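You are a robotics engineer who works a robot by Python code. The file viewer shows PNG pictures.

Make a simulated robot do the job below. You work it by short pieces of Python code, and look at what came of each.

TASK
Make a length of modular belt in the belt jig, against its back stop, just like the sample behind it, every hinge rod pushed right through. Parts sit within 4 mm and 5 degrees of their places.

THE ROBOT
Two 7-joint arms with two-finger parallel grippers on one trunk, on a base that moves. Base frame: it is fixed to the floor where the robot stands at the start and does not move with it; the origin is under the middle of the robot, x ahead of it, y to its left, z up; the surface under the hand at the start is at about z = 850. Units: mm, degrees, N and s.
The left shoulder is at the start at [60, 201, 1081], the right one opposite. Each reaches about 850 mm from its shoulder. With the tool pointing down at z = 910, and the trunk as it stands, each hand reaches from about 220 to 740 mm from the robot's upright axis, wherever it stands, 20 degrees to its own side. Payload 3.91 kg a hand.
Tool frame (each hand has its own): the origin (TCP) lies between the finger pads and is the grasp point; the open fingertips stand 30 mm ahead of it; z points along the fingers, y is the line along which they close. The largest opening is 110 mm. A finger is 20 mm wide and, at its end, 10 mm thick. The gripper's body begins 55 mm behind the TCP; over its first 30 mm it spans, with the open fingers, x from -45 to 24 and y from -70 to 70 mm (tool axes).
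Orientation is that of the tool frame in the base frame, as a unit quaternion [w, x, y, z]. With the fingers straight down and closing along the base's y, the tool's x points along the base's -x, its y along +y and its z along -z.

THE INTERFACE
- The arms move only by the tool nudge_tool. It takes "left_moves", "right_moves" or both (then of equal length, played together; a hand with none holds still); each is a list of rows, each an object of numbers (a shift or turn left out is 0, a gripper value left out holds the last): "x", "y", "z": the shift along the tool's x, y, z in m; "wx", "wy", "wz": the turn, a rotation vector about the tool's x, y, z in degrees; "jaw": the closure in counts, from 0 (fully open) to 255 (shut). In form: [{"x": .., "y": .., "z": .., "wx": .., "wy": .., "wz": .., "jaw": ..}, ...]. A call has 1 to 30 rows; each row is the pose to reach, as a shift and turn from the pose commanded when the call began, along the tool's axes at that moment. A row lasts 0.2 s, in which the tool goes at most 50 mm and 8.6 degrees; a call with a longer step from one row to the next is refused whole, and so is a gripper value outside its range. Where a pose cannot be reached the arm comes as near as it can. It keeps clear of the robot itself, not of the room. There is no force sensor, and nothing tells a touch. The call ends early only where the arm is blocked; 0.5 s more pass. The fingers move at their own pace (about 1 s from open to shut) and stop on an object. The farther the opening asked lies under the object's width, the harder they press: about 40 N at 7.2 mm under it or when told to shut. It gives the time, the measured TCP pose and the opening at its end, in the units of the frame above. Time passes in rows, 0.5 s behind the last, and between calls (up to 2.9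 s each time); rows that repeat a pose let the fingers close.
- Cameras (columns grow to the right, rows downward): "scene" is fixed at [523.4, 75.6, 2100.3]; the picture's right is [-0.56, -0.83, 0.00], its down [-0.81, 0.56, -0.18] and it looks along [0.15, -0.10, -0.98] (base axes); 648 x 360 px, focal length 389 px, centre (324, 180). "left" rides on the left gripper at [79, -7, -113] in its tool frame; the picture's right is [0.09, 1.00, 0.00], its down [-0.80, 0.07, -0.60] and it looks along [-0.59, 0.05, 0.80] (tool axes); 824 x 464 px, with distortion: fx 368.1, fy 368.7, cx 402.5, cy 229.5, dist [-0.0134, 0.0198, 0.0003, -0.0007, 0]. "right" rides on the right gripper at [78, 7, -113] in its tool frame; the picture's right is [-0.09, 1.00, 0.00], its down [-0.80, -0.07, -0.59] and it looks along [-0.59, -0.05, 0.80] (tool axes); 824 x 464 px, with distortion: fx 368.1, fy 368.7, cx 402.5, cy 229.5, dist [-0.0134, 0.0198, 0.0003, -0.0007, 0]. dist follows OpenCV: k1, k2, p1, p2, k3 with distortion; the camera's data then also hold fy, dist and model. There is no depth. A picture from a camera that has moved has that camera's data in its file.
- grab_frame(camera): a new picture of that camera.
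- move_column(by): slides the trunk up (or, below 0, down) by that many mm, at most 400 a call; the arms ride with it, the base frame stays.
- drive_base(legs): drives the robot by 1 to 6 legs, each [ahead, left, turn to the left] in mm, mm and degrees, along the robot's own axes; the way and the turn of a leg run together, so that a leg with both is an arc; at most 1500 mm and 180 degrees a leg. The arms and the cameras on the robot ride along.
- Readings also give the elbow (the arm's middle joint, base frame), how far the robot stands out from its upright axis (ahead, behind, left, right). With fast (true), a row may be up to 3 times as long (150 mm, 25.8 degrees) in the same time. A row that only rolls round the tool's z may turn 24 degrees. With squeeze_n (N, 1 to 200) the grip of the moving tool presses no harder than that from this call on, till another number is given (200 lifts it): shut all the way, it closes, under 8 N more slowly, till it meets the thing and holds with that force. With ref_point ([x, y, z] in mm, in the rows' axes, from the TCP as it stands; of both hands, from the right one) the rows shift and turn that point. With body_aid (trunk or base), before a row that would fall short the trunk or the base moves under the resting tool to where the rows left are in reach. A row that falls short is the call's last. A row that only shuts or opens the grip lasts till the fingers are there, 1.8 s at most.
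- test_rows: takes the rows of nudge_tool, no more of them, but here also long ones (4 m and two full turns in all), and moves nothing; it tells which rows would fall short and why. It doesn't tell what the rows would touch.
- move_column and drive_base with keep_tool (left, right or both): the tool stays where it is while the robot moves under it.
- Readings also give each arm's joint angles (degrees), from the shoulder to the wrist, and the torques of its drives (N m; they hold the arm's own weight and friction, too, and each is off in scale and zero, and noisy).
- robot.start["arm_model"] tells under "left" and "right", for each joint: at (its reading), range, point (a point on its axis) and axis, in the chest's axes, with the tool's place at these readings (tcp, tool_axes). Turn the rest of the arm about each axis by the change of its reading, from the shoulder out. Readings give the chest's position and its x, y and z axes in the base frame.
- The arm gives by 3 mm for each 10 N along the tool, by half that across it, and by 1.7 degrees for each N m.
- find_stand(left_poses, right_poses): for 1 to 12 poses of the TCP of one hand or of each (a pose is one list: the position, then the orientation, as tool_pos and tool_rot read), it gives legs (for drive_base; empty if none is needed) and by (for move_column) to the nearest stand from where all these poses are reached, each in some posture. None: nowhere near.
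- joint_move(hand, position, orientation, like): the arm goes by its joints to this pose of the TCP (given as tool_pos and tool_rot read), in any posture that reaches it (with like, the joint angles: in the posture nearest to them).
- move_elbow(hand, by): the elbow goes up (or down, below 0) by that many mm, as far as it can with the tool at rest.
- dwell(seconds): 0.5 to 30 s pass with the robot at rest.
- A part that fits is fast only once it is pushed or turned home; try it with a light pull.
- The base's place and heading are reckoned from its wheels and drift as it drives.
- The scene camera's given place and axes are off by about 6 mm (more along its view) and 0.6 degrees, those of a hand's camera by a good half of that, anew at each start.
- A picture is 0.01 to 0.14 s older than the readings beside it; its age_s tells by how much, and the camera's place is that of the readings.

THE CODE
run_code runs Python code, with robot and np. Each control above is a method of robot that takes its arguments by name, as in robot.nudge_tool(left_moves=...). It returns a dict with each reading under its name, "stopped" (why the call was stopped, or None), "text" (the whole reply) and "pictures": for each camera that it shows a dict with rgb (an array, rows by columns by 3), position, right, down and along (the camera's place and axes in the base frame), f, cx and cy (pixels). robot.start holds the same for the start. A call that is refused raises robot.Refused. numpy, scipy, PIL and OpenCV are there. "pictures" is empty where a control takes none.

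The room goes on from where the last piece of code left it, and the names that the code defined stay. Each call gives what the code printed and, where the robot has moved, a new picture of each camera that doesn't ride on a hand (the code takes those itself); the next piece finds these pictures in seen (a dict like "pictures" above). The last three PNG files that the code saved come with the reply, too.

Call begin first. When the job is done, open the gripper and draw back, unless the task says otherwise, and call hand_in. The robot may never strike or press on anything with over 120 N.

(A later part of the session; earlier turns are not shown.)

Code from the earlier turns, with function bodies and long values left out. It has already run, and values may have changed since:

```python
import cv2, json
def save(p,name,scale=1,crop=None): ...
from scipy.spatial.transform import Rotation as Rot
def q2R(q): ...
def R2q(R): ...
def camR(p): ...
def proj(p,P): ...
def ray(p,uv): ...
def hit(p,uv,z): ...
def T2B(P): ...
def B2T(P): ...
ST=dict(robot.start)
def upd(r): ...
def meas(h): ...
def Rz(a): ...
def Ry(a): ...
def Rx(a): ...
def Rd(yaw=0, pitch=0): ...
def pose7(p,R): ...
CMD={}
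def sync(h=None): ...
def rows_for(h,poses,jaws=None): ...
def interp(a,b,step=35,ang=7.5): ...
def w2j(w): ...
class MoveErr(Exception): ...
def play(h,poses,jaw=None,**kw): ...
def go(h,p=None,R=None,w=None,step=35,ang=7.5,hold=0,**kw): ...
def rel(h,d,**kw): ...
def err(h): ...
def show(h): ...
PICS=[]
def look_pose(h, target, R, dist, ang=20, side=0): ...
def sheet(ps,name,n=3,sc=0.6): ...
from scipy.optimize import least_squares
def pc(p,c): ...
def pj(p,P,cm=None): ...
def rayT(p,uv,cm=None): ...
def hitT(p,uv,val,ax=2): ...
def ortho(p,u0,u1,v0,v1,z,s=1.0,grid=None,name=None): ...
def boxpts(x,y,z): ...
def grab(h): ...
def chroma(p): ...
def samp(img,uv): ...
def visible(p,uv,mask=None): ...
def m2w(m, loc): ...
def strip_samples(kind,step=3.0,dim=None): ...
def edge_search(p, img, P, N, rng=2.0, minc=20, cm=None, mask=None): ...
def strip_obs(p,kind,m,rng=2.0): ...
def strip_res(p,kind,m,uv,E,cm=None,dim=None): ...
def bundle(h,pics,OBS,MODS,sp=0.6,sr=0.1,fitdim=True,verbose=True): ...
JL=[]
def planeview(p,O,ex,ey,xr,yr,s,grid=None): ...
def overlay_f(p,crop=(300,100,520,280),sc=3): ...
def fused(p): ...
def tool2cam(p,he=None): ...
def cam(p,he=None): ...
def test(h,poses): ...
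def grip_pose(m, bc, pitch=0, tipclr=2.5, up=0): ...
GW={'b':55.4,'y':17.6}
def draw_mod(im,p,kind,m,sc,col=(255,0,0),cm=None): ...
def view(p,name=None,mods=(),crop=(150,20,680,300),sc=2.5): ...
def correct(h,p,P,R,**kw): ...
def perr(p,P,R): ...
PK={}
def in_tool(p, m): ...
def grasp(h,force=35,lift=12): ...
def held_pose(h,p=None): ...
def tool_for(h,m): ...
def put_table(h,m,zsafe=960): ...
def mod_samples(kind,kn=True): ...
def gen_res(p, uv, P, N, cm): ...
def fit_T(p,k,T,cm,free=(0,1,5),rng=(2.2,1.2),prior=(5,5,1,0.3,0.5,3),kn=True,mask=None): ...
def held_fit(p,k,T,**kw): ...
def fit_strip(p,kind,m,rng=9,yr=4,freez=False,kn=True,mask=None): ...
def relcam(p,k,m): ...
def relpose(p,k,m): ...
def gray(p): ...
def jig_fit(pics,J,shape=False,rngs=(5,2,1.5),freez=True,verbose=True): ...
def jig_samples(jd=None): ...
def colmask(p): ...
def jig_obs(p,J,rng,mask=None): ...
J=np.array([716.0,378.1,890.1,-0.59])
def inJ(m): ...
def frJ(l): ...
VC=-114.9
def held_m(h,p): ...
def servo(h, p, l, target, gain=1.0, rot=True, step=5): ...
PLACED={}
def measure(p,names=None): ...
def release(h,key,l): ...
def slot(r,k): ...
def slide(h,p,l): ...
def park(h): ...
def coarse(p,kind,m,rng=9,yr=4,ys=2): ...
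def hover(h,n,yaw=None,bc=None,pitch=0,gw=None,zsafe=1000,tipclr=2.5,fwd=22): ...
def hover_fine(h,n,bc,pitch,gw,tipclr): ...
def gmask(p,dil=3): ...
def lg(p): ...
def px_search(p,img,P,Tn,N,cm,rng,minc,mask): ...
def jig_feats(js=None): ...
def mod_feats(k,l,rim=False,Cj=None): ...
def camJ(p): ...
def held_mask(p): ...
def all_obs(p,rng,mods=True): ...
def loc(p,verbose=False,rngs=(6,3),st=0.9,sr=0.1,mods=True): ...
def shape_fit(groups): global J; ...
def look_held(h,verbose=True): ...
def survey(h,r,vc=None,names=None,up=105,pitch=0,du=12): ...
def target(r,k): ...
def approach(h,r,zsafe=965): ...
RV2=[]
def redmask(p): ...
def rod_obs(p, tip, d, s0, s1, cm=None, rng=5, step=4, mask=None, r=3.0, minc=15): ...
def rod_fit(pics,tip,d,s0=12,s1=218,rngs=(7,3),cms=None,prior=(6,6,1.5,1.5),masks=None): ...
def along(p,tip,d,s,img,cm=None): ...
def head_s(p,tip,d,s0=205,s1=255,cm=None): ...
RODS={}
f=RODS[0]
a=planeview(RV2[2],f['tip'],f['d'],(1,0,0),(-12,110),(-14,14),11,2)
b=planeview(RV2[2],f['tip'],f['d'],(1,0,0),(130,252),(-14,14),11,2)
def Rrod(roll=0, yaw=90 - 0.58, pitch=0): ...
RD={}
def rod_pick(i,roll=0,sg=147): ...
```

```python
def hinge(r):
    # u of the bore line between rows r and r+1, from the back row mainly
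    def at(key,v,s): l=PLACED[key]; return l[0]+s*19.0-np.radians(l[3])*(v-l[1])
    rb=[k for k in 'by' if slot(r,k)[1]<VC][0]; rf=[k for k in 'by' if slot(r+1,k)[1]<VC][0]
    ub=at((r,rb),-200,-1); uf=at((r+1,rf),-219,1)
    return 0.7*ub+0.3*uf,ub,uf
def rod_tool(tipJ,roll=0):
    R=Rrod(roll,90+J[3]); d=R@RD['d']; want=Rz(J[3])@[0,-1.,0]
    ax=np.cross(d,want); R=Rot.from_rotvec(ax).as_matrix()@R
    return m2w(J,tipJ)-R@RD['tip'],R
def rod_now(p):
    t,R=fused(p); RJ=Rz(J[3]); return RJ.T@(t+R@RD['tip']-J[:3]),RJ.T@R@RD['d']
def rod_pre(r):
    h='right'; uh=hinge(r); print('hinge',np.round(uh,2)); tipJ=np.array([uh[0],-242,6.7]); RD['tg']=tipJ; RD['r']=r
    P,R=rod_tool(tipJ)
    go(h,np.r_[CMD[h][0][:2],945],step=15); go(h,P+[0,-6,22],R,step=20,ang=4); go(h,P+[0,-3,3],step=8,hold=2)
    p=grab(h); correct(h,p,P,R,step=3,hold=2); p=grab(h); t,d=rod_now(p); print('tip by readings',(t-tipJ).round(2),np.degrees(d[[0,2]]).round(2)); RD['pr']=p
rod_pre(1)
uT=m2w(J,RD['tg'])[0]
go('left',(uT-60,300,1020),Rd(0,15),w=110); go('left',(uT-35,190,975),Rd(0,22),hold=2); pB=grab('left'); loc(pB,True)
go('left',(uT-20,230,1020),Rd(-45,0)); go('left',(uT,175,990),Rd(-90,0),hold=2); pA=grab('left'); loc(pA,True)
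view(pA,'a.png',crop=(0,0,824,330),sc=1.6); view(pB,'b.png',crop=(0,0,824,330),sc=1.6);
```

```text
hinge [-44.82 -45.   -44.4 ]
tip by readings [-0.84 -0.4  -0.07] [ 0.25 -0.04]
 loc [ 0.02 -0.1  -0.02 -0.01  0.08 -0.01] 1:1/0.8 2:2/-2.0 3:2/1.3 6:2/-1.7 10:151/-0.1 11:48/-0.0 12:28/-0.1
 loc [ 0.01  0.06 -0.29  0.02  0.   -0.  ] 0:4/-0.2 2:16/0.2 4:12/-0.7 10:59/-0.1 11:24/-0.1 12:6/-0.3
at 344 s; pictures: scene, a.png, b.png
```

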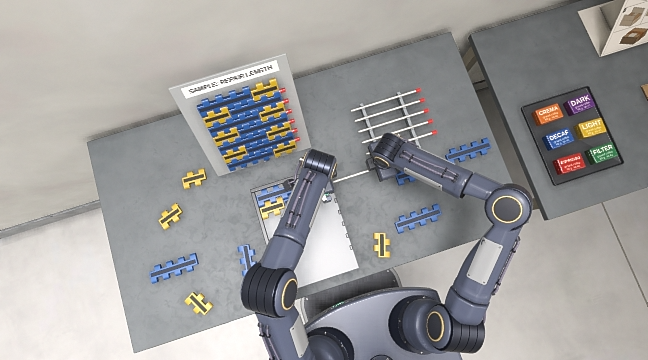

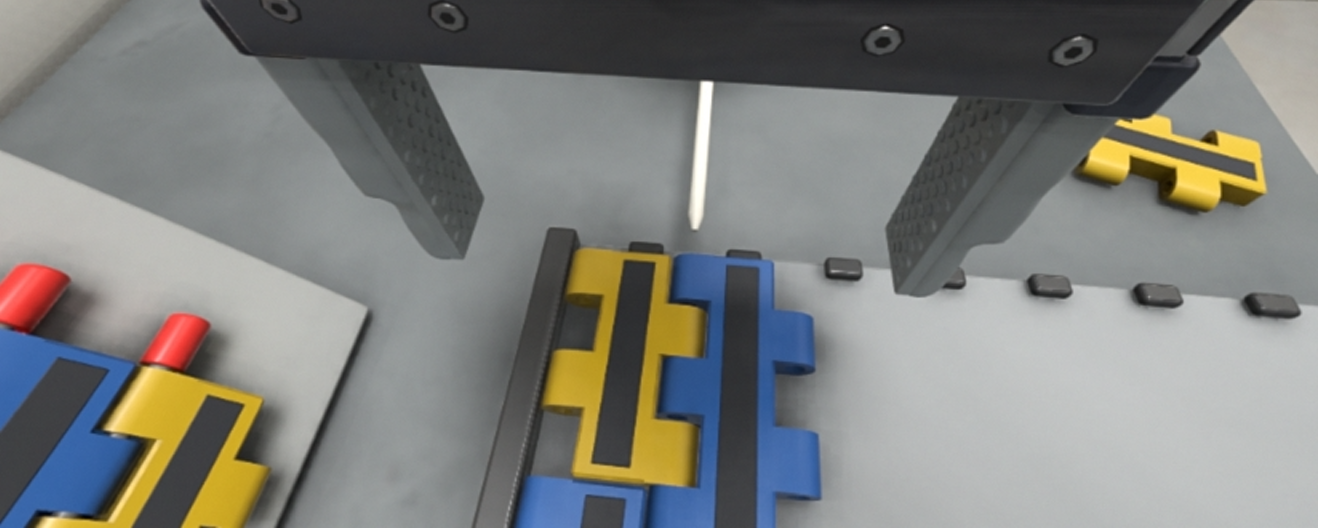

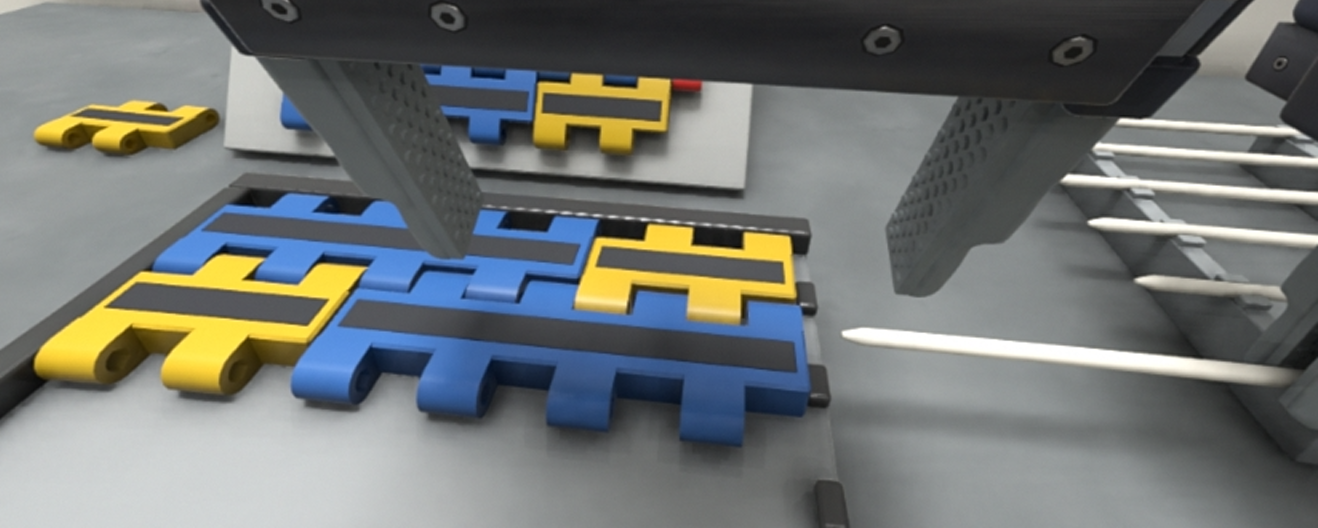

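```python
t,d=rod_now(RD['pr']); f=rod_fit([pA,pB],t,d,10,125,cms=[camJ(pA),camJ(pB)])
print('tip err',(f['tip']-RD['tg']).round(2),'dir',np.degrees(f['d'][[0,2]]).round(2),f['n'],f['wd'],f['rms'])
s=np.arange(-6,8,0.5)
for q in(pA,pB): print(along(q,f['tip'],f['d'],s,gray(q),camJ(q)).round(0))
print(measure(pA)); measure(pB); print(hinge(1))
```

```text
tip err [-0.   -0.39 -0.63] dir [ 0.27 -0.39] [17, 29] [5.66, 5.1] 0.12925690365114376
[110. 111. 111. 111. 112. 112. 112. 114. 115. 115. 115. 111. 103. 107. 147. 195. 229. 235. 237. 238. 239. 241. 242. 241. 243. 245. 246. 247.]
[126. 127. 127. 128. 129. 130. 131. 132. 134. 135. 137. 138. 137. 143. 181. 232. 252. 254. 254. 254. 254. 254. 255. 255. 254. 254. 254. 254.]
(1, 'y') off nominal [ 0.46 -0.1   0.08] [6, 6, 0] 56 0.08
(2, 'b') off nominal [ 0.88 -1.39  0.11] [0, 6, 0] 58 0.06
[('y', array([687.99923485, 187.774997  , 903.5       ,  -0.51405503])), ('b', array([650.89990742, 224.67162333, 903.5       ,  -0.48139507]))]
(1, 'b') off nominal [0.49 0.15 0.02] [6, 6, 0] 85 0.11
(1, 'y') off nominal [ 0.51 -0.07  0.08] [6, 6, 0] 56 0.11
(2, 'y') off nominal [-0.59 -0.23  0.36] [6, 6, 0] 56 0.06
(2, 'b') off nominal [ 0.85 -1.32  0.09] [6, 6, 0] 106 0.07
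(np.float64(-44.821449386464124), np.float64(-44.9818105450611), np.float64(-44.447273349737856))
at 344 s; pictures: none, as the robot has not moved
```

```python
def watch_pose(r):
    uT=m2w(J,(slot(r,'b')[0]-19,VC,0))[0]; return np.array([uT-22,295,1000.]),Rd(0,14)
def watch(name=None,tipv=None):
    p=grab('left'); loc(p,False,mods=False); r=RD['r']
    keys=[k for k in PLACED if k[0] in(r,r+1)]; s=''
    for key in keys:
        f=fit_strip(p,key[1],frJ(PLACED[key]),3,0,kn=False)
        if f and f['rms']<0.3 and f['n']>20:
            PLACED[key]=inJ(f['m']); s+=' %d%s%s'%(key[0],key[1],(PLACED[key]-slot(*key))[[0,1,3]].round(1))
        else: s+=' %d%s ?'%key
    print(s); return p
def rod_step(dv,du=0,dz=0,step=3):
    rel('right',Rz(J[3])@[du,dv,dz],step=step,hold=2); q=grab('right'); t,d=rod_now(q); RD['pr']=q
    print('tip by readings',(t-[RD['tg'][0],0,6.7]).round(2),np.degrees(d[[0,2]]).round(2),'lag',err('right')[0],'w',ST['right_gripper_width']); return q
go('left',(uT-20,230,1020),Rd(-45,0),w=0); go('left',*watch_pose(1),hold=2); w0=watch(); print('lag0',err('right')[0])
rod_step(24,0,0.5); w1=watch()
rod_step(20,-0.1,0.2); w2=watch()
save(np.vstack([view(q,crop=(0,40,700,260),sc=1.8) for q in(w0,w1,w2)]),'a.png')
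```

```text
1b[1.6 0.1 0. ] 1y[ 1.7 -0.3  0.1] 2y[ 0.5 -0.3  0.4] 2b[ 2.  -1.5  0.1]
lag0 [ 1.55 -0.66 -1.91]
tip by readings [  -0.39 -218.82    0.29] [ 0.18 -0.09] lag [ 1.4  -0.84 -0.91] w 4.3
 1b[1.7 0.1 0. ] 1y[ 1.8 -0.3  0.1] 2y[ 0.5 -0.3  0.4] 2b[ 1.9 -0.8  0.3]
tip by readings [  -1.25 -198.83   -0.09] [0.15 0.03] lag [ 1.07 -0.45 -0.81] w 4.3
 1b[1.7 0.1 0.1] 1y[ 1.8 -0.4  0.1] 2y[ 0.6 -0.3  0.4] 2b[ 1.9 -0.8  0.2]
at 353 s; pictures: scene, a.png
```

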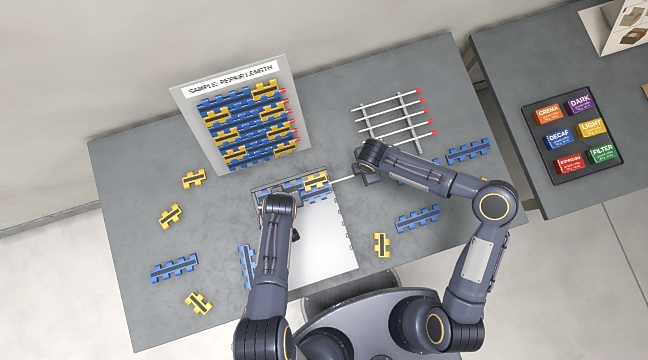

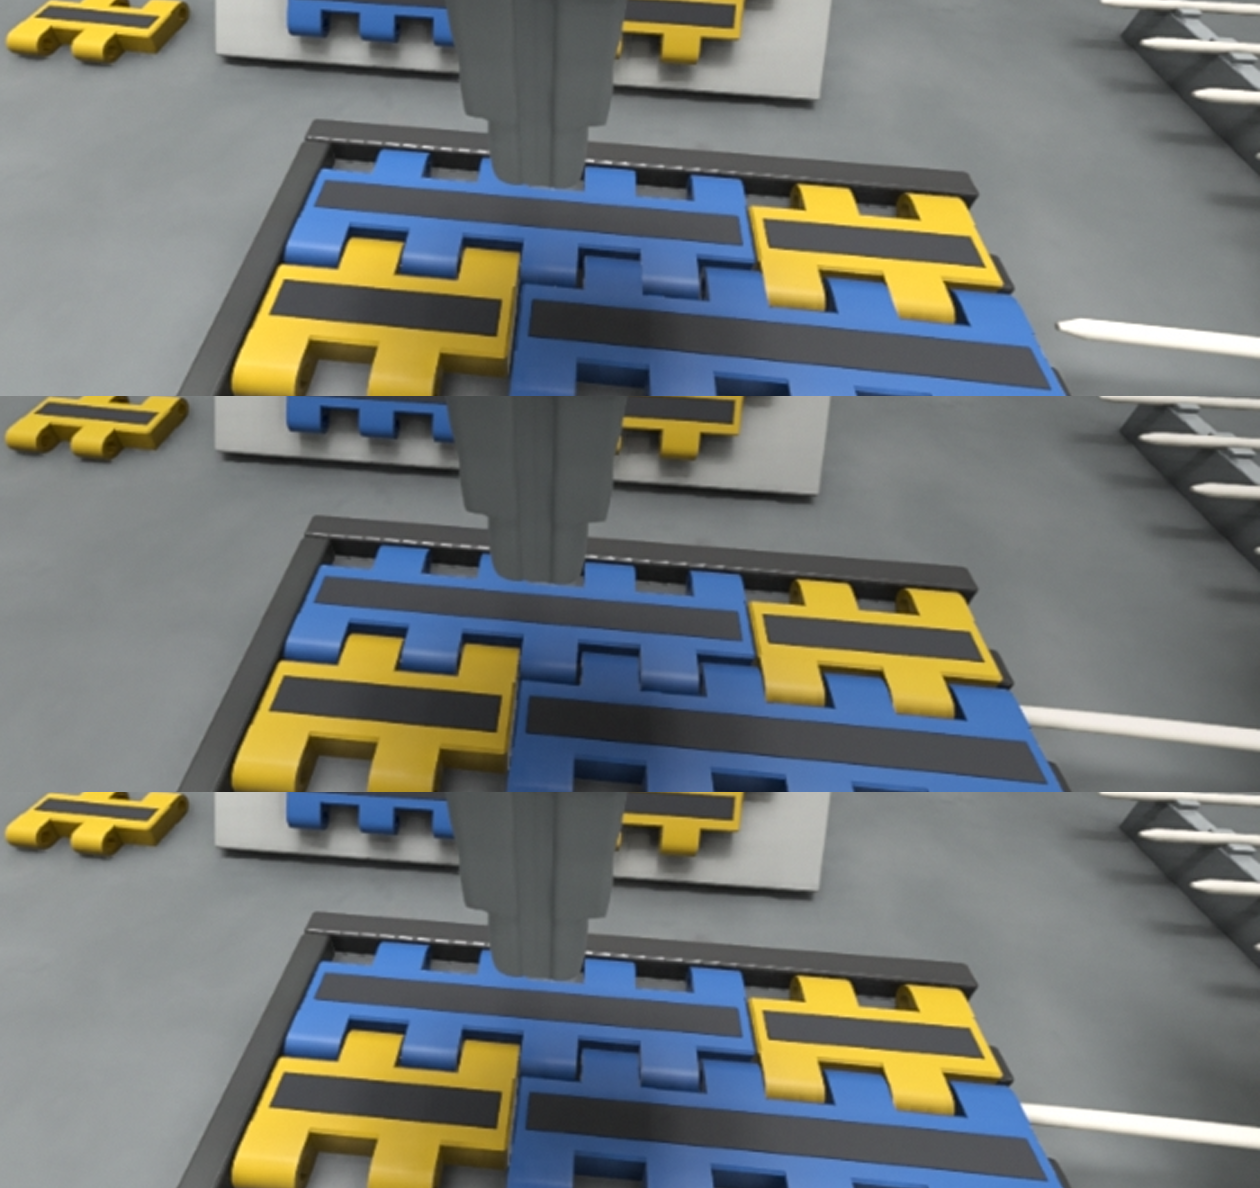

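```python
rod_step(45,0,0.1,step=4); w1=watch()
rod_step(50,0,0.1,step=4); w2=watch()
save(np.vstack([view(q,crop=(0,40,700,260),sc=1.8) for q in(w1,w2)]),'a.png'); view(RD['pr'],'b.png',crop=(0,0,824,330),sc=1.6);
```

```text
tip by readings [  -0.25 -154.01   -0.63] [ 0.17 -0.07] lag [ 2.08 -1.39 -1.91] w 4.3
 1b[1.7 0.1 0. ] 1y[ 1.8 -0.3  0.1] 2y[ 0.6 -0.3  0.4] 2b[ 1.8 -0.8  0.1]
tip by readings [  -0.95 -102.62   -0.  ] [ 0.23 -0.02] lag [ 1.79  0.02 -0.91] w 4.3
 1b[1.6 0.1 0. ] 1y[ 1.8 -0.3  0.1] 2y[ 0.5 -0.3  0.4] 2b[ 1.7 -0.7  0.1]
at 359 s; pictures: scene, a.png, b.png
```

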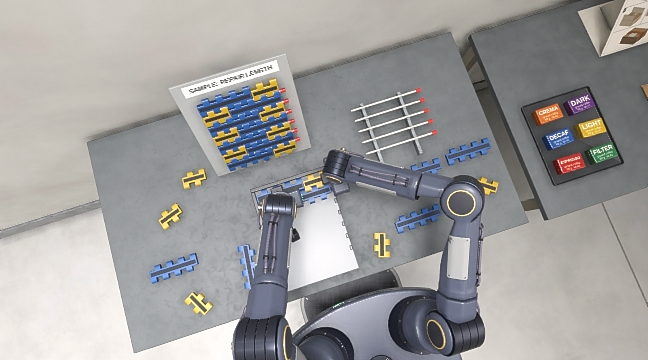

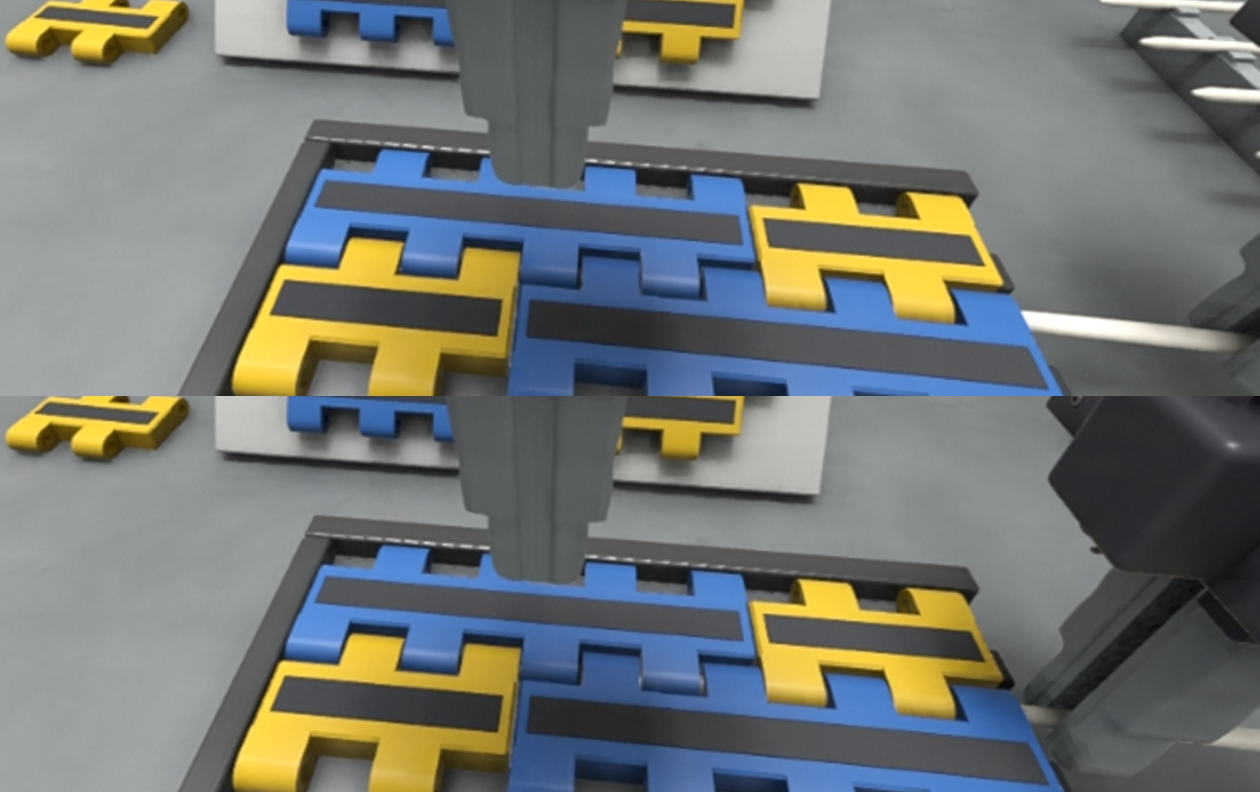

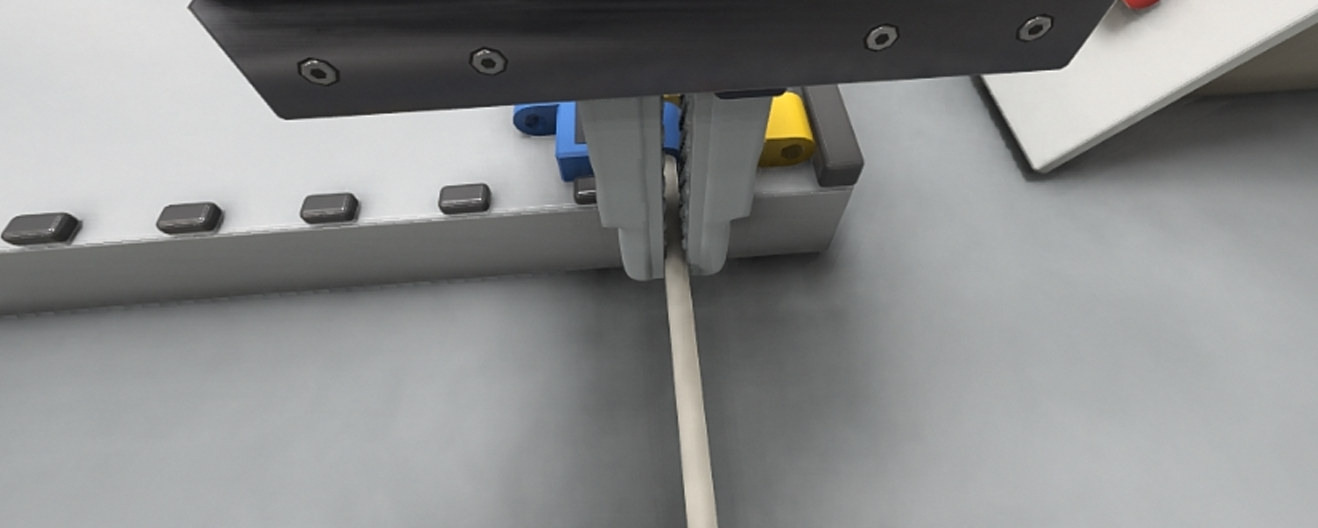

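```python
def rod_behind():
    h='right'; t,d=rod_now(RD['pr']); RD['vtip']=t[1]
    go(h,w=20,hold=2); rel(h,[0,0,24],step=8)
    vf=t[1]-242.2-10-7; P=m2w(J,(RD['tg'][0],vf,6.7+22.5)); R=Rrod(0,90+J[3])
    go(h,P+[0,0,24],R,w=22,step=25,hold=1); q=grab(h); RD['pb']=q
    hs=head_s(q,m2w(J,(RD['tg'][0],t[1],6.7)),Rz(J[3])@[0,-1.,0],205,250); print('head at s',np.round(hs,1))
    go(h,w=0,hold=1); correct(h,q,P,R,step=8,hold=2); RD['pr']=grab(h); print('finger',inJ(np.r_[fused(RD['pr'])[0],0])[:3].round(2))
def push_to(vf,step=4):
    t=inJ(np.r_[fused(RD['pr'])[0],0]); rel('right',Rz(J[3])@[0.6*(RD['tg'][0]-t[0]),vf-t[1],0],step=step,hold=2)
    q=grab('right'); RD['pr']=q; loc(q,False); print('finger',inJ(np.r_[fused(q)[0],0])[:3].round(2),'lag',err('right')[0]); return q
def headview(p,r,name=None):
    u=slot(r,'b')[0]-19; RJ=Rz(J[3]); return planeview(p,m2w(J,(u,-228,6.7)),-RJ[:,1],RJ[:,0],(-40,30),(-22,22),8,5)
rod_behind()
push_to(-310); w1=watch()
push_to(-258.5); w2=watch()
save(np.vstack([view(q,crop=(0,40,700,260),sc=1.8) for q in(w1,w2)]),'a.png'); save(np.vstack([view(q,crop=(150,40,700,280),sc=1.8) for q in(RD['pb'],RD['pr'])]),'b.png'); save(headview(w2,1),'c.png')
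```

```text
head at s [225.9 247.2 168.5]
finger [ -45.53 -362.07   29.77]
loc: too few
finger [ -45.02 -310.43   29.62] lag [ 2.5  -0.58 -0.7 ]
 1b[ 1.5  0.2 -0.1] 1y[ 1.7 -0.2  0.1] 2y[ 0.4 -0.3  0.4] 2b[ 1.5 -0.   0.3]
finger [ -45.5  -256.04   30.37] lag [ 1.93 -0.62 -0.5 ]
 1b[ 1.6  0.2 -0.1] 1y[ 1.7 -0.2  0.1] 2y[ 0.5 -0.3  0.4] 2b[1.5 0.  0.3]
at 371 s; pictures: scene, a.png, b.png, c.png
```

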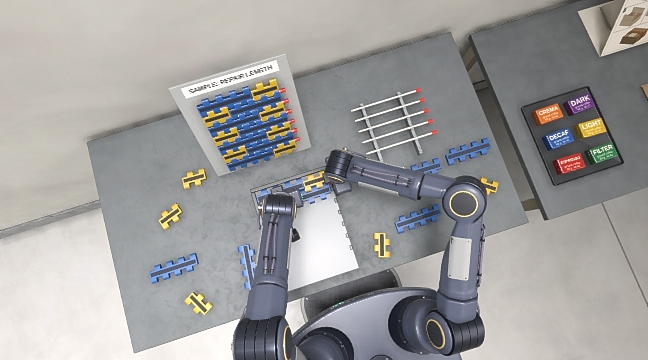

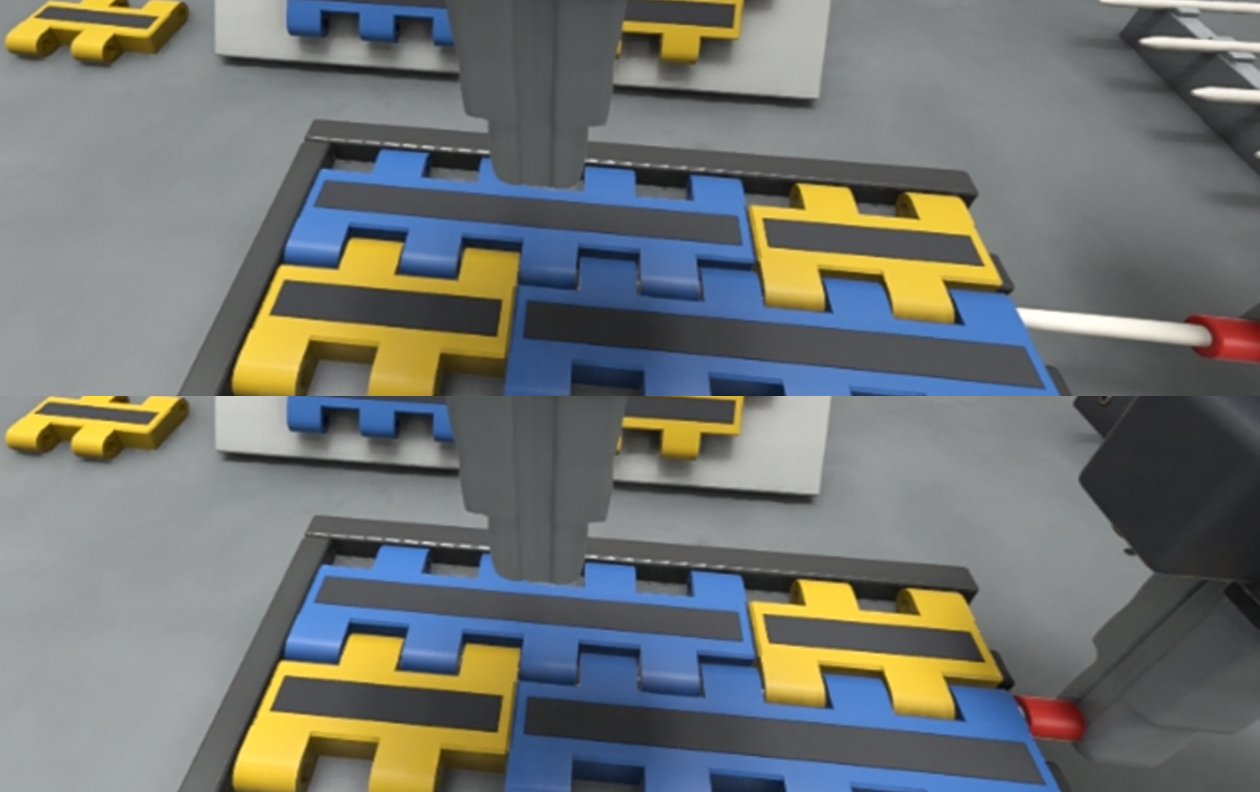

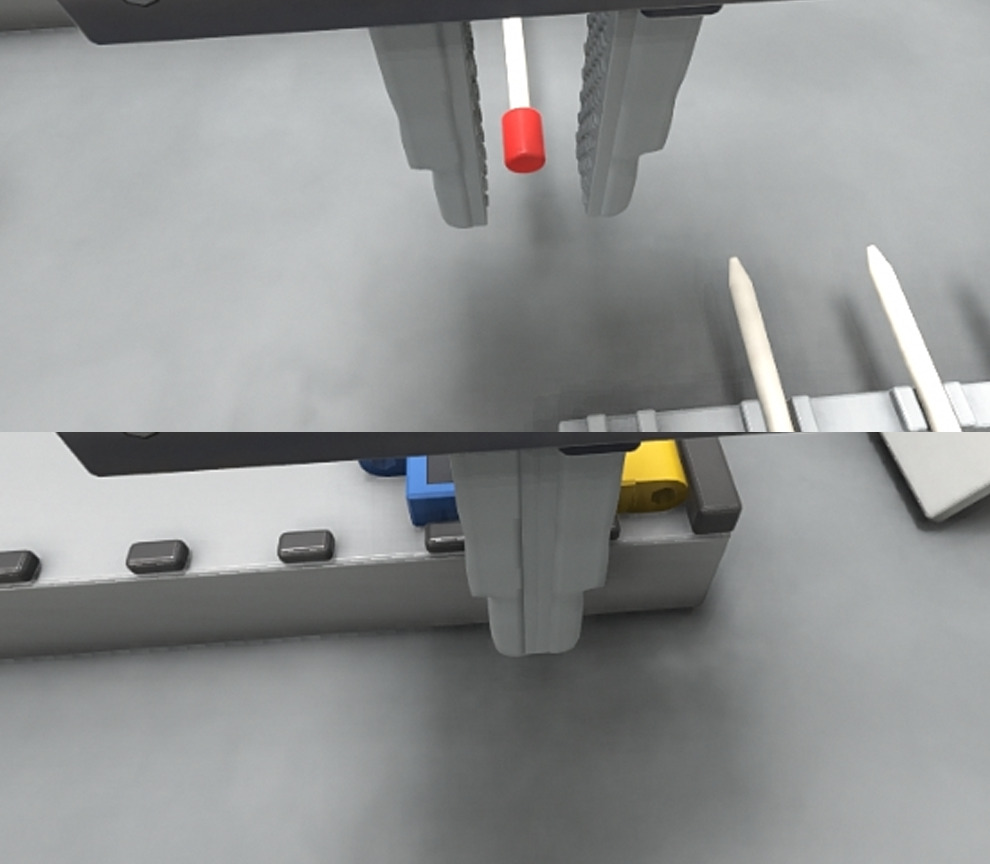

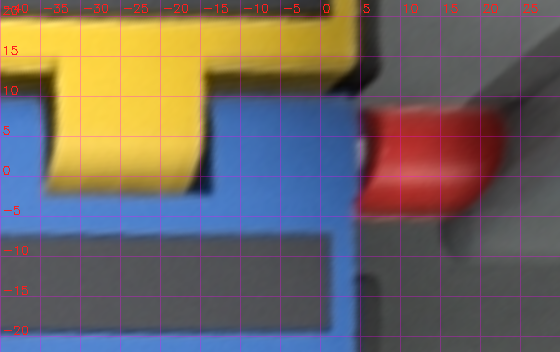

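```python
def rod_home(r,maxn=7):
    key=[(r+1,k) for k in 'by' if slot(r+1,k)[1]<VC][0]; v0=PLACED[key][1]; ims=[]
    for i in range(maxn):
        rel('right',Rz(J[3])@[0,0.9,0],hold=2); q=grab('right'); RD['pr']=q; loc(q,False); print('finger',inJ(np.r_[fused(q)[0],0])[1].round(2),end=' '); w=watch(); ims.append(headview(w,r))
        if PLACED[key][1]-v0>0.25: break
    return ims
ims=rod_home(1); save(np.hstack(ims[-3:]),'a.png')
```

```text
finger -255.24  1b[ 1.5  0.2 -0.1] 1y[ 1.7 -0.2  0.1] 2y[ 0.5 -0.3  0.4] 2b[ 1.5 -0.   0.3]
finger -253.89  1b[ 1.5  0.2 -0.1] 1y[ 1.7 -0.2  0.1] 2y[ 0.5 -0.3  0.4] 2b[ 1.5 -0.   0.3]
finger -253.89  1b[ 1.6  0.2 -0.1] 1y[ 1.7 -0.2  0.1] 2y[ 0.5 -0.3  0.4] 2b[ 1.5 -0.   0.3]
finger -252.4  1b[ 1.6  0.3 -0.1] 1y[ 1.7 -0.2  0.1] 2y[ 0.5 -0.3  0.4] 2b[1.5 0.  0.3]
finger -251.34  1b[ 1.6  0.2 -0.1] 1y[ 1.7 -0.2  0.1] 2y[ 0.5 -0.3  0.4] 2b[ 1.5 -0.   0.3]
finger -250.55  1b[ 1.6  0.2 -0.1] 1y[ 1.7 -0.2  0.1] 2y[0.5 0.5 0.5] 2b[1.6 0.8 0.5]
at 375 s; pictures: scene, a.png
```

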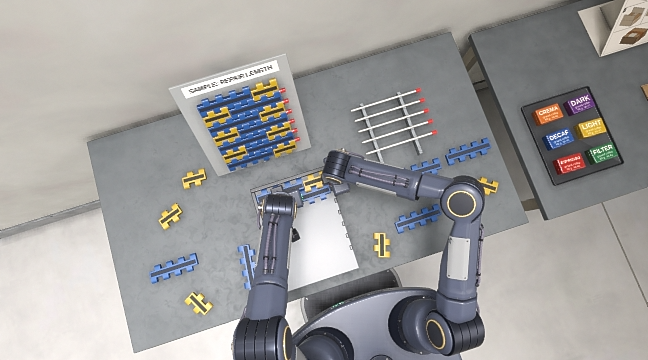

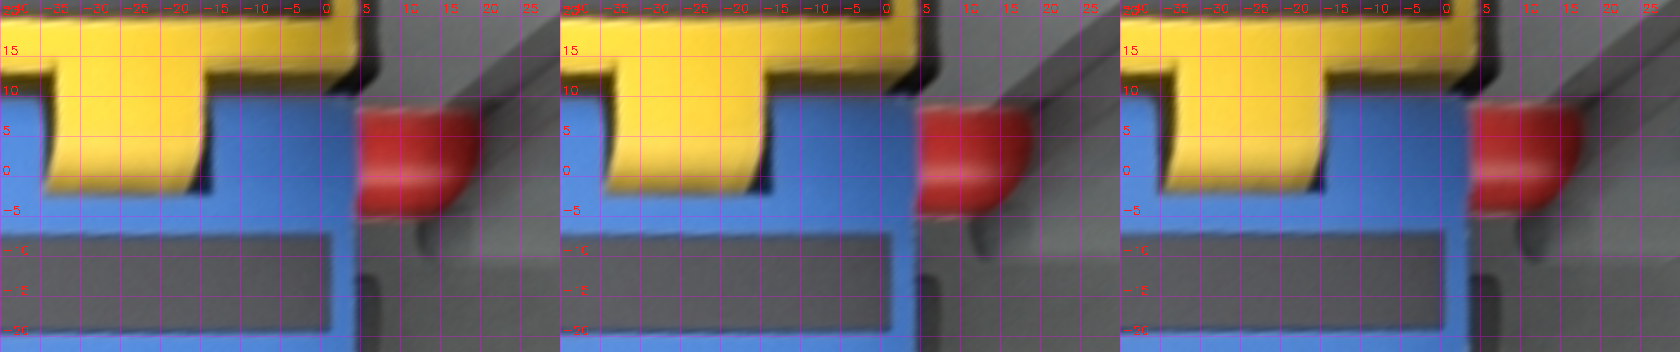

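```python
def rod_leave():
    rel('right',Rz(J[3])@[0,-6,0],step=3); rel('right',[0,-5,50],step=15)
rod_leave(); park('left')
uT=m2w(J,RD['tg'])[0]
go('right',(uT-10,135,990),Rd(45,0),w=60); go('right',(uT+22,152,955),Rd(0,0),hold=2); q=grab('right'); loc(q,True,mods=False); save(headview(q,1),'a.png'); view(q,'c.png',crop=(0,0,824,330),sc=1.6)
p,ms=survey('right',2,du=15,up=120); view(p,'b.png',ms,crop=(0,0,824,330),sc=1.6);
```

```text
loc [ 0.11  0.62 -0.14 -0.    0.    0.01] 0:5/0.4 3:3/-0.2 4:2/0.6
 loc [-0.62  0.48  0.09  0.02  0.02 -0.01] 0:6/0.1 2:4/0.0 3:3/0.1 4:2/-0.1 6:14/0.0
(1, 'b') off nominal [ 0.2   0.22 -0.08] [6, 6, 0] 106 0.11
(1, 'y') off nominal [ 0.33 -0.09  0.01] [6, 6, 0] 56 0.1
(2, 'y') off nominal [-0.78  0.42  0.46] [6, 6, 0] 56 0.15
(2, 'b') off nominal [0.26 0.9  0.46] [6, 6, 0] 106 0.1
at 386 s; pictures: scene, a.png, c.png, b.png
```

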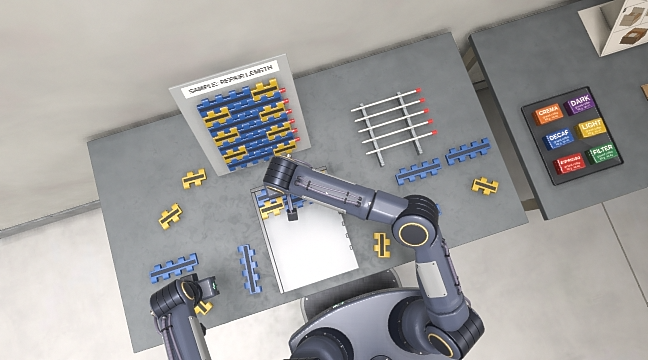

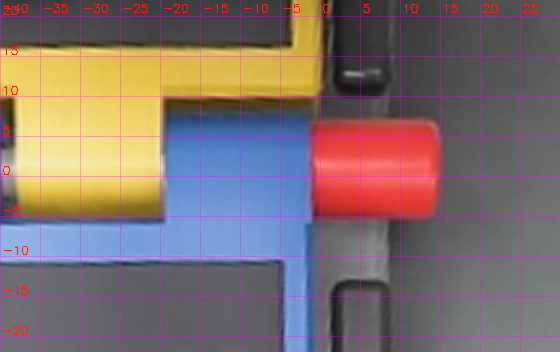

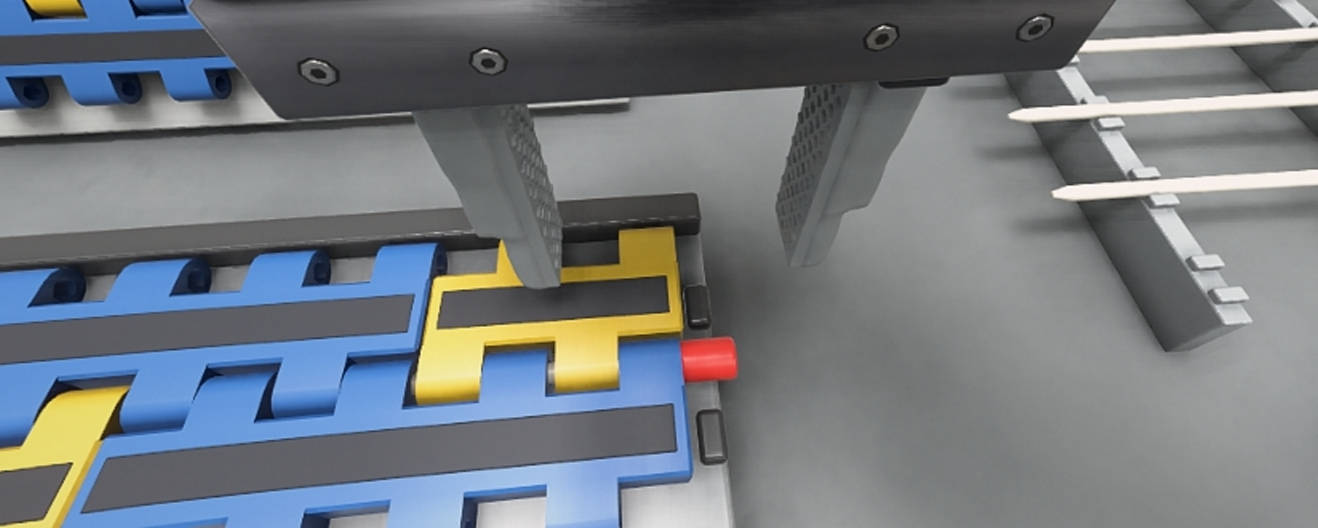

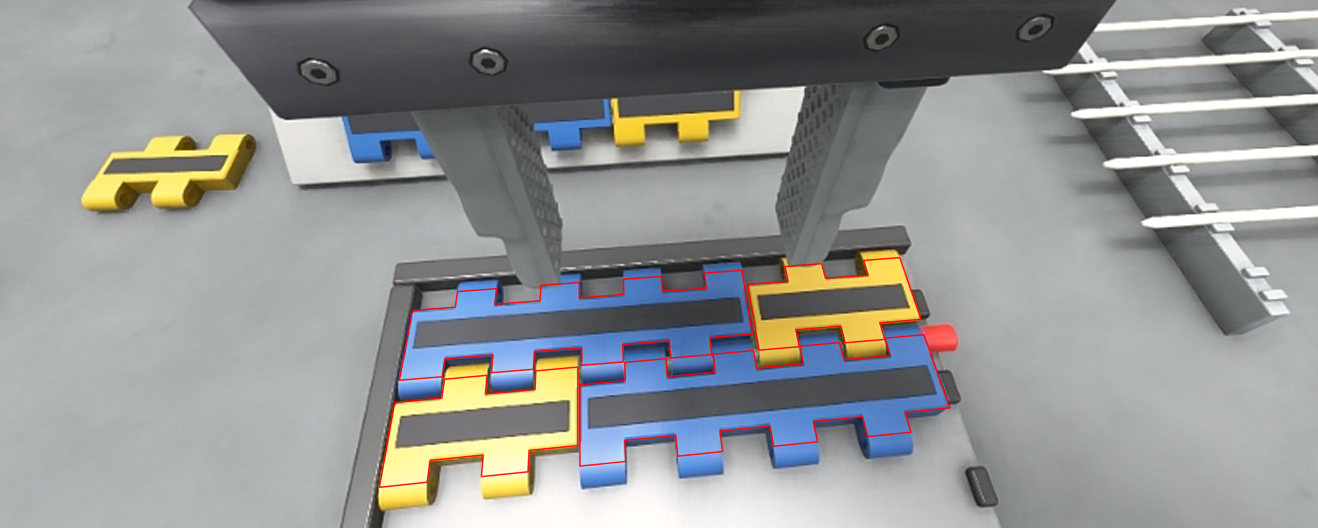

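```python
def target(r,k):
    tg=slot(r,k).copy()
    ks=['b']+(['y'] if k=='b' else []); offs=[PLACED[(r-1,q)]-slot(r-1,q) for q in ks]
    vs=[o[1] for o in offs]; mv=np.mean(vs)
    tg[1]+=np.clip(0,max(vs)-0.45,min(vs)+0.45) if max(vs)-min(vs)<0.9 else mv
    tg[0]+=0.7*np.mean([o[0] for o in offs])+0.4
    o=(r,'y' if k=='b' else 'b')
    if o in PLACED:
        dv=PLACED[o][1]-slot(*o)[1]; tg[1]=min(tg[1],slot(r,k)[1]+dv-0.1)
    print('target off nominal',(tg-slot(r,k)).round(2)); return tg
def slide(h,p,l):
    K=PK[h]; tg=K['tg']
    stops=[s for s in(-18.5,-13.8,-9.5,-3.5) if s>l[0]-tg[0]+3]
    for s in stops+[0]:
        want=np.r_[tg[0]+s+(0.2 if s==0 else 0),l[1]+0.6*(tg[1]-l[1]),l[2]+0.5*(tg[2]+0.6-l[2]),0]
        p,l=servo(h,p,l,want,rot=False,step=3)
        if s<0: assert l[0]>want[0]-2.3 and l[2]<tg[2]+2.4,'blocked at %g'%s
    for it in range(2):
        du=tg[0]+0.1-l[0] if tg[0]-3<l[0]<tg[0]-0.45 else 0; dv=0.8*(tg[1]-l[1]) if abs(tg[1]-l[1])>0.6 else 0
        if du or dv: p,l=servo(h,p,l,l+[du,dv,0,0],rot=False,step=3)
    return p,l
def lay(h,n,r,**kw):
    hover(h,n,**kw); grasp(h); k=PK[h]['k']
    assert abs(ST[h+'_gripper_width']-GW[k])<2,'grip width'
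    if k=='y': PK[h]['ybias']=PK[h]['T'][0][1]-9.45
    p,l=approach(h,r); p,l=slide(h,p,l); a=view(p,crop=(60,20,764,280),sc=1.6)
    assert abs(l[0]-PK[h]['tg'][0])<1.6,'not home'
    release(h,(r,k),l)
    p,ms=survey(h,r,du=15,up=120); save(np.vstack([a,view(p,None,ms,crop=(60,0,764,280),sc=1.6)]),'a.png')
lay('right','b1',3)
```

```text
b1 hover [475.59 -87.53 863.6    0.18] [0, 4, 17] 0.09 err [-1.15  0.47  0.63] [ 0.11 -0.13  0.09]
down: module [476.1  -86.84 863.6    0.19] err [-0.16  0.9  -1.77] [ 0.09 -0.12  0.08]
closed w 55.1 module [474.5  -87.53 863.6    0.24] in tool [-22.09  -8.85  17.98]
lifted w 55.1 slip [-0.01  0.    0.    0.    0.    0.  ] 0.25 [3, 6, 16]
target off nominal [0.22 0.45 0.   0.  ]
held off target [-17.63  -1.28  16.34  -0.15] tilt [ 0.2 -0.1] loc [ 0.1 -0.2  0.1]
held off target [-18.83   0.66  16.34  -0.13] tilt [-0.4 -0.1] loc [0.3 0.6 0.2]
held off target [-18.97  -0.98   1.32  -0.09] tilt [-0.3 -0.1] loc [ 0.1 -0.1 -0. ]
held off target [-18.15  -0.11   1.34  -0.09] tilt [-0.3 -0. ] loc [-0.4  0.5  1. ]
held off target [-14.28   0.38   1.23  -0.06] tilt [-0.4 -0.1] loc [ 0.2 -0.1 -0.4]
held off target [-9.58  0.24  1.19 -0.03] tilt [-0.4 -0. ] loc [-0.1 -0.3  0.1]
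held off target [-3.04 -0.66  0.96 -0.03] tilt [-0.5 -0.1] loc [ 0.4  0.5 -0.2]
held off target [-0.14  0.66  0.94 -0.11] tilt [-0.5 -0.1] loc [-0.5 -0.2  0.4]
held off target [-0.15  0.58  0.95 -0.1 ] tilt [-0.5 -0.1] loc [-0.5 -0.2  0.4]
 loc [-0.24  0.24  0.33  0.01  0.    0.01] 2:8/-0.0 3:6/0.0 4:4/-0.4 6:20/0.0
(1, 'b') off nominal [0.06 0.3  0.03] [6, 6, 0] 80 0.12
(1, 'y') off nominal [ 0.04  0.09 -0.02] [6, 3, 0] 24 0.1
(2, 'y') off nominal [0.49 0.64 0.05] [6, 6, 0] 56 0.13
(2, 'b') off nominal [0.64 0.31 0.04] [6, 6, 0] 106 0.09
(3, 'b') off nominal [0.9  0.19 0.23] [6, 6, 0] 106 0.1
at 414 s; pictures: scene, a.png
```

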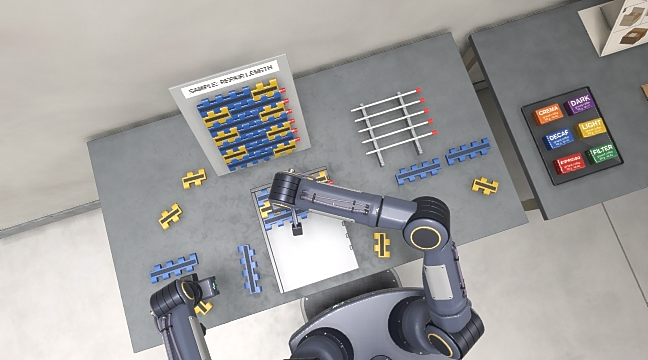

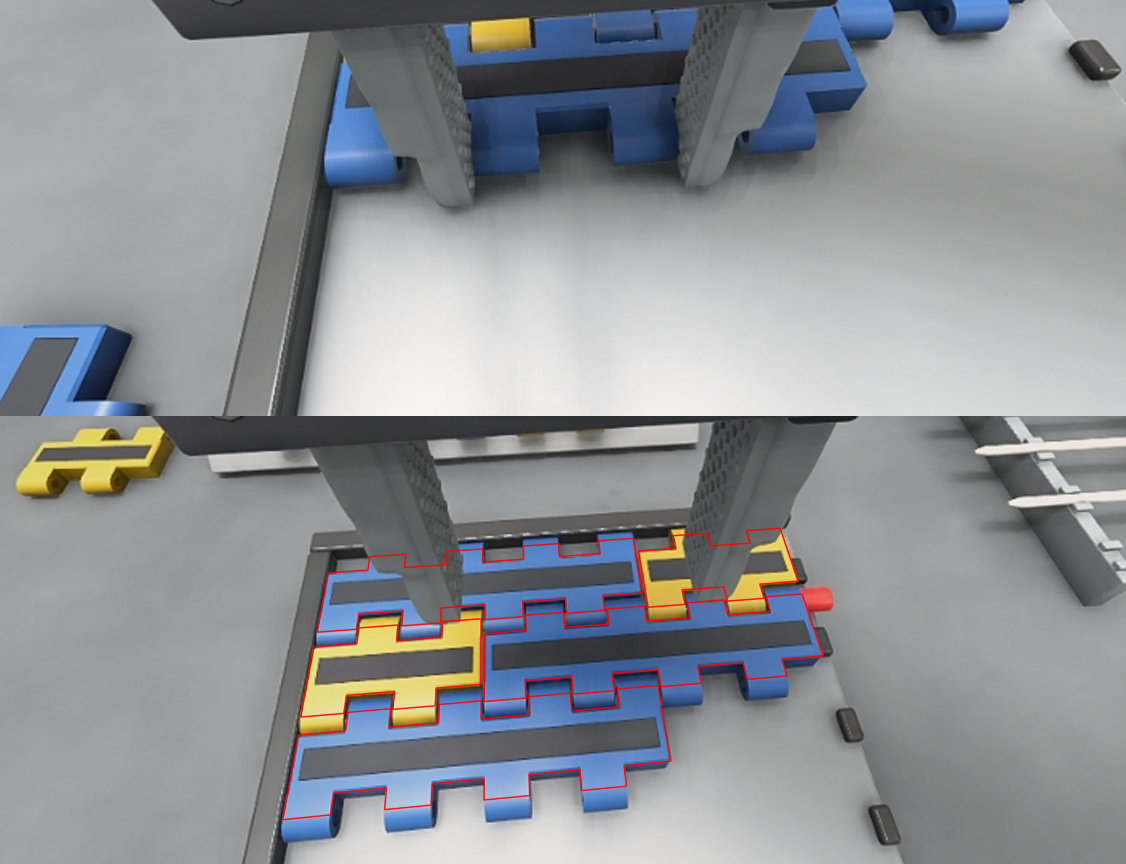

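```python
for q in [q for q in PICS if 'held' in q][::4]:
    k,T=q['held']
    g=held_fit(q,k,T,free=(0,1,2,5),prior=(5,5,3,.3,.5,3)); print(q['hand'],k,T[0].round(2),'free',g['T'][0].round(2),round(g['rms'],2),g['ends'])
# the sample's pitch from the earlier close picture
q=JL[3]; pts={}
def blobs(q):
    ch=chroma(q); col=(ch>45).astype(np.uint8); dark=((ch<22)&(gray(q)<95)).astype(np.uint8)
    n,lab,st,ce=cv2.connectedComponentsWithStats(cv2.erode(dark,np.ones((3,3),np.uint8)))
    return [(ce[i],st[i]) for i in range(1,n) if 150<st[i,4]<2500 and 300<ce[i][0]<560 and 30<ce[i][1]<280 and st[i,2]>40]
bl=sorted(blobs(q),key=lambda b:-b[0][1]); obj=[];img=[]
for c,s in bl: print(c.round(1),s[2:],end='; ')
def f(x):
    O=x[:3]; R=Rz(x[3])@Ry(-x[4]); out=[]
    for c,s in bl:
        k='b' if s[2]>90 else 'y'; cand=np.array([[-(r-1)*x[5],slot(r,k)[1]-VC,0] for r in range(1,8)])
        uv=pj(q,O+cand@R.T); j=np.linalg.norm(uv-c,axis=1).argmin(); out.append(uv[j]-c)
    return np.concatenate(out)
best=min((least_squares(f,[u,320,z,0,a,38],loss='soft_l1') for u,z,a in[(980,1030,45),(960,1050,55),(1000,1000,35),(950,1030,50),(970,1060,50)]),key=lambda s:s.cost); print('\n',best.x.round(2),np.sqrt(np.mean(best.fun**2)))
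```

```text
left y [-24.05   9.97  19.53] free [-22.82   9.32  17.91] 0.04 [3, 0, 2]
left y [-24.05   9.97  19.53] free [-22.98   9.4   18.12] 0.03 [3, 0, 2]
left y [-24.05   9.95  19.53] free [-22.82   9.31  17.93] 0.03 [3, 0, 2]
right b [-24.2   -9.35  19.29] free [-24.12  -9.29  19.18] 0.08 [0, 6, 17]
right b [-22.1   -8.86  17.98] free [-22.85  -9.2   18.98] 0.11 [1, 6, 17]
right b [-22.15  -8.83  17.98] free [-22.74  -9.16  18.76] 0.12 [1, 6, 17]
[444.9 263.6] [114  12 533]; [351.2 257.3] [ 53   8 241]; [481.5 235.5] [ 51   8 239]; [384.7 228.3] [119  14 616]; [452.8 201.2] [119  15 638]; [353.8 193.3] [ 55  10 296]; [490.2 170.8] [ 54  10 289]; [389.5 162.2] [123  16 736]; [460.3 133.3] [123  17 758]; [358.3 123.9] [ 58  11 358]; [500.2 100.6] [ 56  12 352]; [394.6  90.3] [130  19 884]; [469.2  59.4] [129  20 916]; [362.3  48.2] [ 60  13 436]; 
 [ 939.09  325.17 1093.02   -0.12   57.98   37.87] 0.3815294981415599
at 414 s; pictures: none, as the robot has not moved
```

```python
def slot(r,k):
    left=(k=='b')==(r%2==1)
    v=VC+((37.8 if left else -37.8) if k=='b' else (75.6 if left else -75.6))
    return np.array([-26.6-38.0*(r-1),v,13.4,0])
def target(r,k):
    tg=slot(r,k).copy()
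    ks=['b']+(['y'] if k=='b' else []); offs=[PLACED[(r-1,q)]-slot(r-1,q) for q in ks]
    vs=[o[1] for o in offs]; mv=np.mean(vs)
    tg[1]+=np.clip(0,max(vs)-0.45,min(vs)+0.45) if max(vs)-min(vs)<0.9 else mv
    tg[0]+=0.6*np.mean([o[0] for o in offs])
    o=(r,'y' if k=='b' else 'b')
    if o in PLACED:
        dv=PLACED[o][1]-slot(*o)[1]; tg[1]=min(tg[1],slot(r,k)[1]+dv-0.1)
    print('target off nominal',(tg-slot(r,k)).round(2)); return tg
def refine_T(h):
    K=PK[h]; T0=K['T']; gs=[held_fit(q,K['k'],T0,free=(0,1,2,5),prior=(5,5,2,.3,.5,3)) for q in K['pics'][1:]]; g=gs[-1]
    print('T',T0[0].round(2),'free',[x['T'][0].round(2) for x in gs if x],round(g['rms'],2),g['ends'])
    if abs(abs(g['T'][0][1])-abs(K['bc']))<0.6 and abs(g['x'][2])<2.5: K['T']=g['T']
    else: print('kept T')
def lay(h,n,r,**kw):
    hover(h,n,**kw); grasp(h); k=PK[h]['k']
    assert abs(ST[h+'_gripper_width']-GW[k])<2,'grip width'
    refine_T(h); finish(h,r)
def finish(h,r):
    k=PK[h]['k']; p,l=approach(h,r); p,l=slide(h,p,l); a=view(p,crop=(60,20,764,280),sc=1.6)
    assert abs(l[0]-PK[h]['tg'][0])<1.6,'not home'
    release(h,(r,k),l)
    p,ms=survey(h,r,du=15,up=120); save(np.vstack([a,view(p,None,ms,crop=(60,0,764,280),sc=1.6)]),'a.png')
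park('right')
lay('left','y4',3)
```

```text
y4 hover [447.34 645.95 863.6  -61.22] [0, 0, 10] 0.08 err [ 0.12 -1.27  0.59] [ 0.15  0.19 -0.2 ]
down: module [446.59 645.64 863.6  -61.  ] err [-0.08 -0.27  0.09] [ 0.17  0.16 -0.04]
closed w 17.0 module [446.31 645.77 863.6  -61.39] in tool [-23.1    9.72  19.18]
lifted w 17.0 slip [-0.01  0.01  0.    0.    0.   -0.01] 0.05 [3, 0, 2]
T [-23.09   9.73  19.18] free [array([-22.7 ,   9.51,  18.65]), array([-22.76,   9.56,  18.75])] 0.04 [3, 0, 2]
target off nominal [0.5 0.  0.  0. ]
held off target [-24.76   0.9   15.66  -0.12] tilt [-0.1  0.1] loc [-0.4  0.6  0.4]
held off target [-26.57  -0.9    1.29  -0.08] tilt [-0.1  0.1] loc [0.3 0.4 0.2]
held off target [-26.     0.58   1.78  -0.13] tilt [-0.1  0. ] loc [-1.2  0.5  0.3]
held off target [-26.01  -0.2    0.72  -0.11] tilt [-0.1  0.1] loc [-0.8  0.2 -0.2]
held off target [-18.3   -0.21   0.52  -0.13] tilt [-0.2  0. ] loc [-0.2  0.1  0.2]
held off target [-13.64   0.2    0.85  -0.14] tilt [-0.1 -0. ] loc [-1.2  0.6 -0.3]
held off target [-8.89 -0.34  0.64 -0.08] tilt [-0.2 -0. ] loc [-0.   0.7  0.6]
held off target [-4.21  0.34  0.39 -0.11] tilt [-0.1 -0. ] loc [-0.2 -0.1  0.1]
held off target [-0.22  0.28  0.76 -0.1 ] tilt [-0.2 -0. ] loc [0.5 0.4 0.9]
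 loc [ 0.    0.33  0.27  0.01 -0.    0.01] 1:3/0.1 4:1/-1.5 6:23/0.1
(1, 'b') off nominal [0.72 0.25 0.01] [6, 0, 0] 63 0.09
(1, 'y') off nominal [ 0.75  0.1  -0.01] [0, 6, 0] 46 0.07
(2, 'y') off nominal [1.23 0.59 0.02] [6, 6, 0] 56 0.07
(2, 'b') off nominal [1.36 0.42 0.03] [6, 6, 0] 106 0.07
(3, 'b') off nominal [1.74 0.14 0.22] [6, 6, 0] 106 0.05
(3, 'y') off nominal [ 1.84  0.62 -0.22] [6, 6, 0] 56 0.04
at 446 s; pictures: scene, a.png
```

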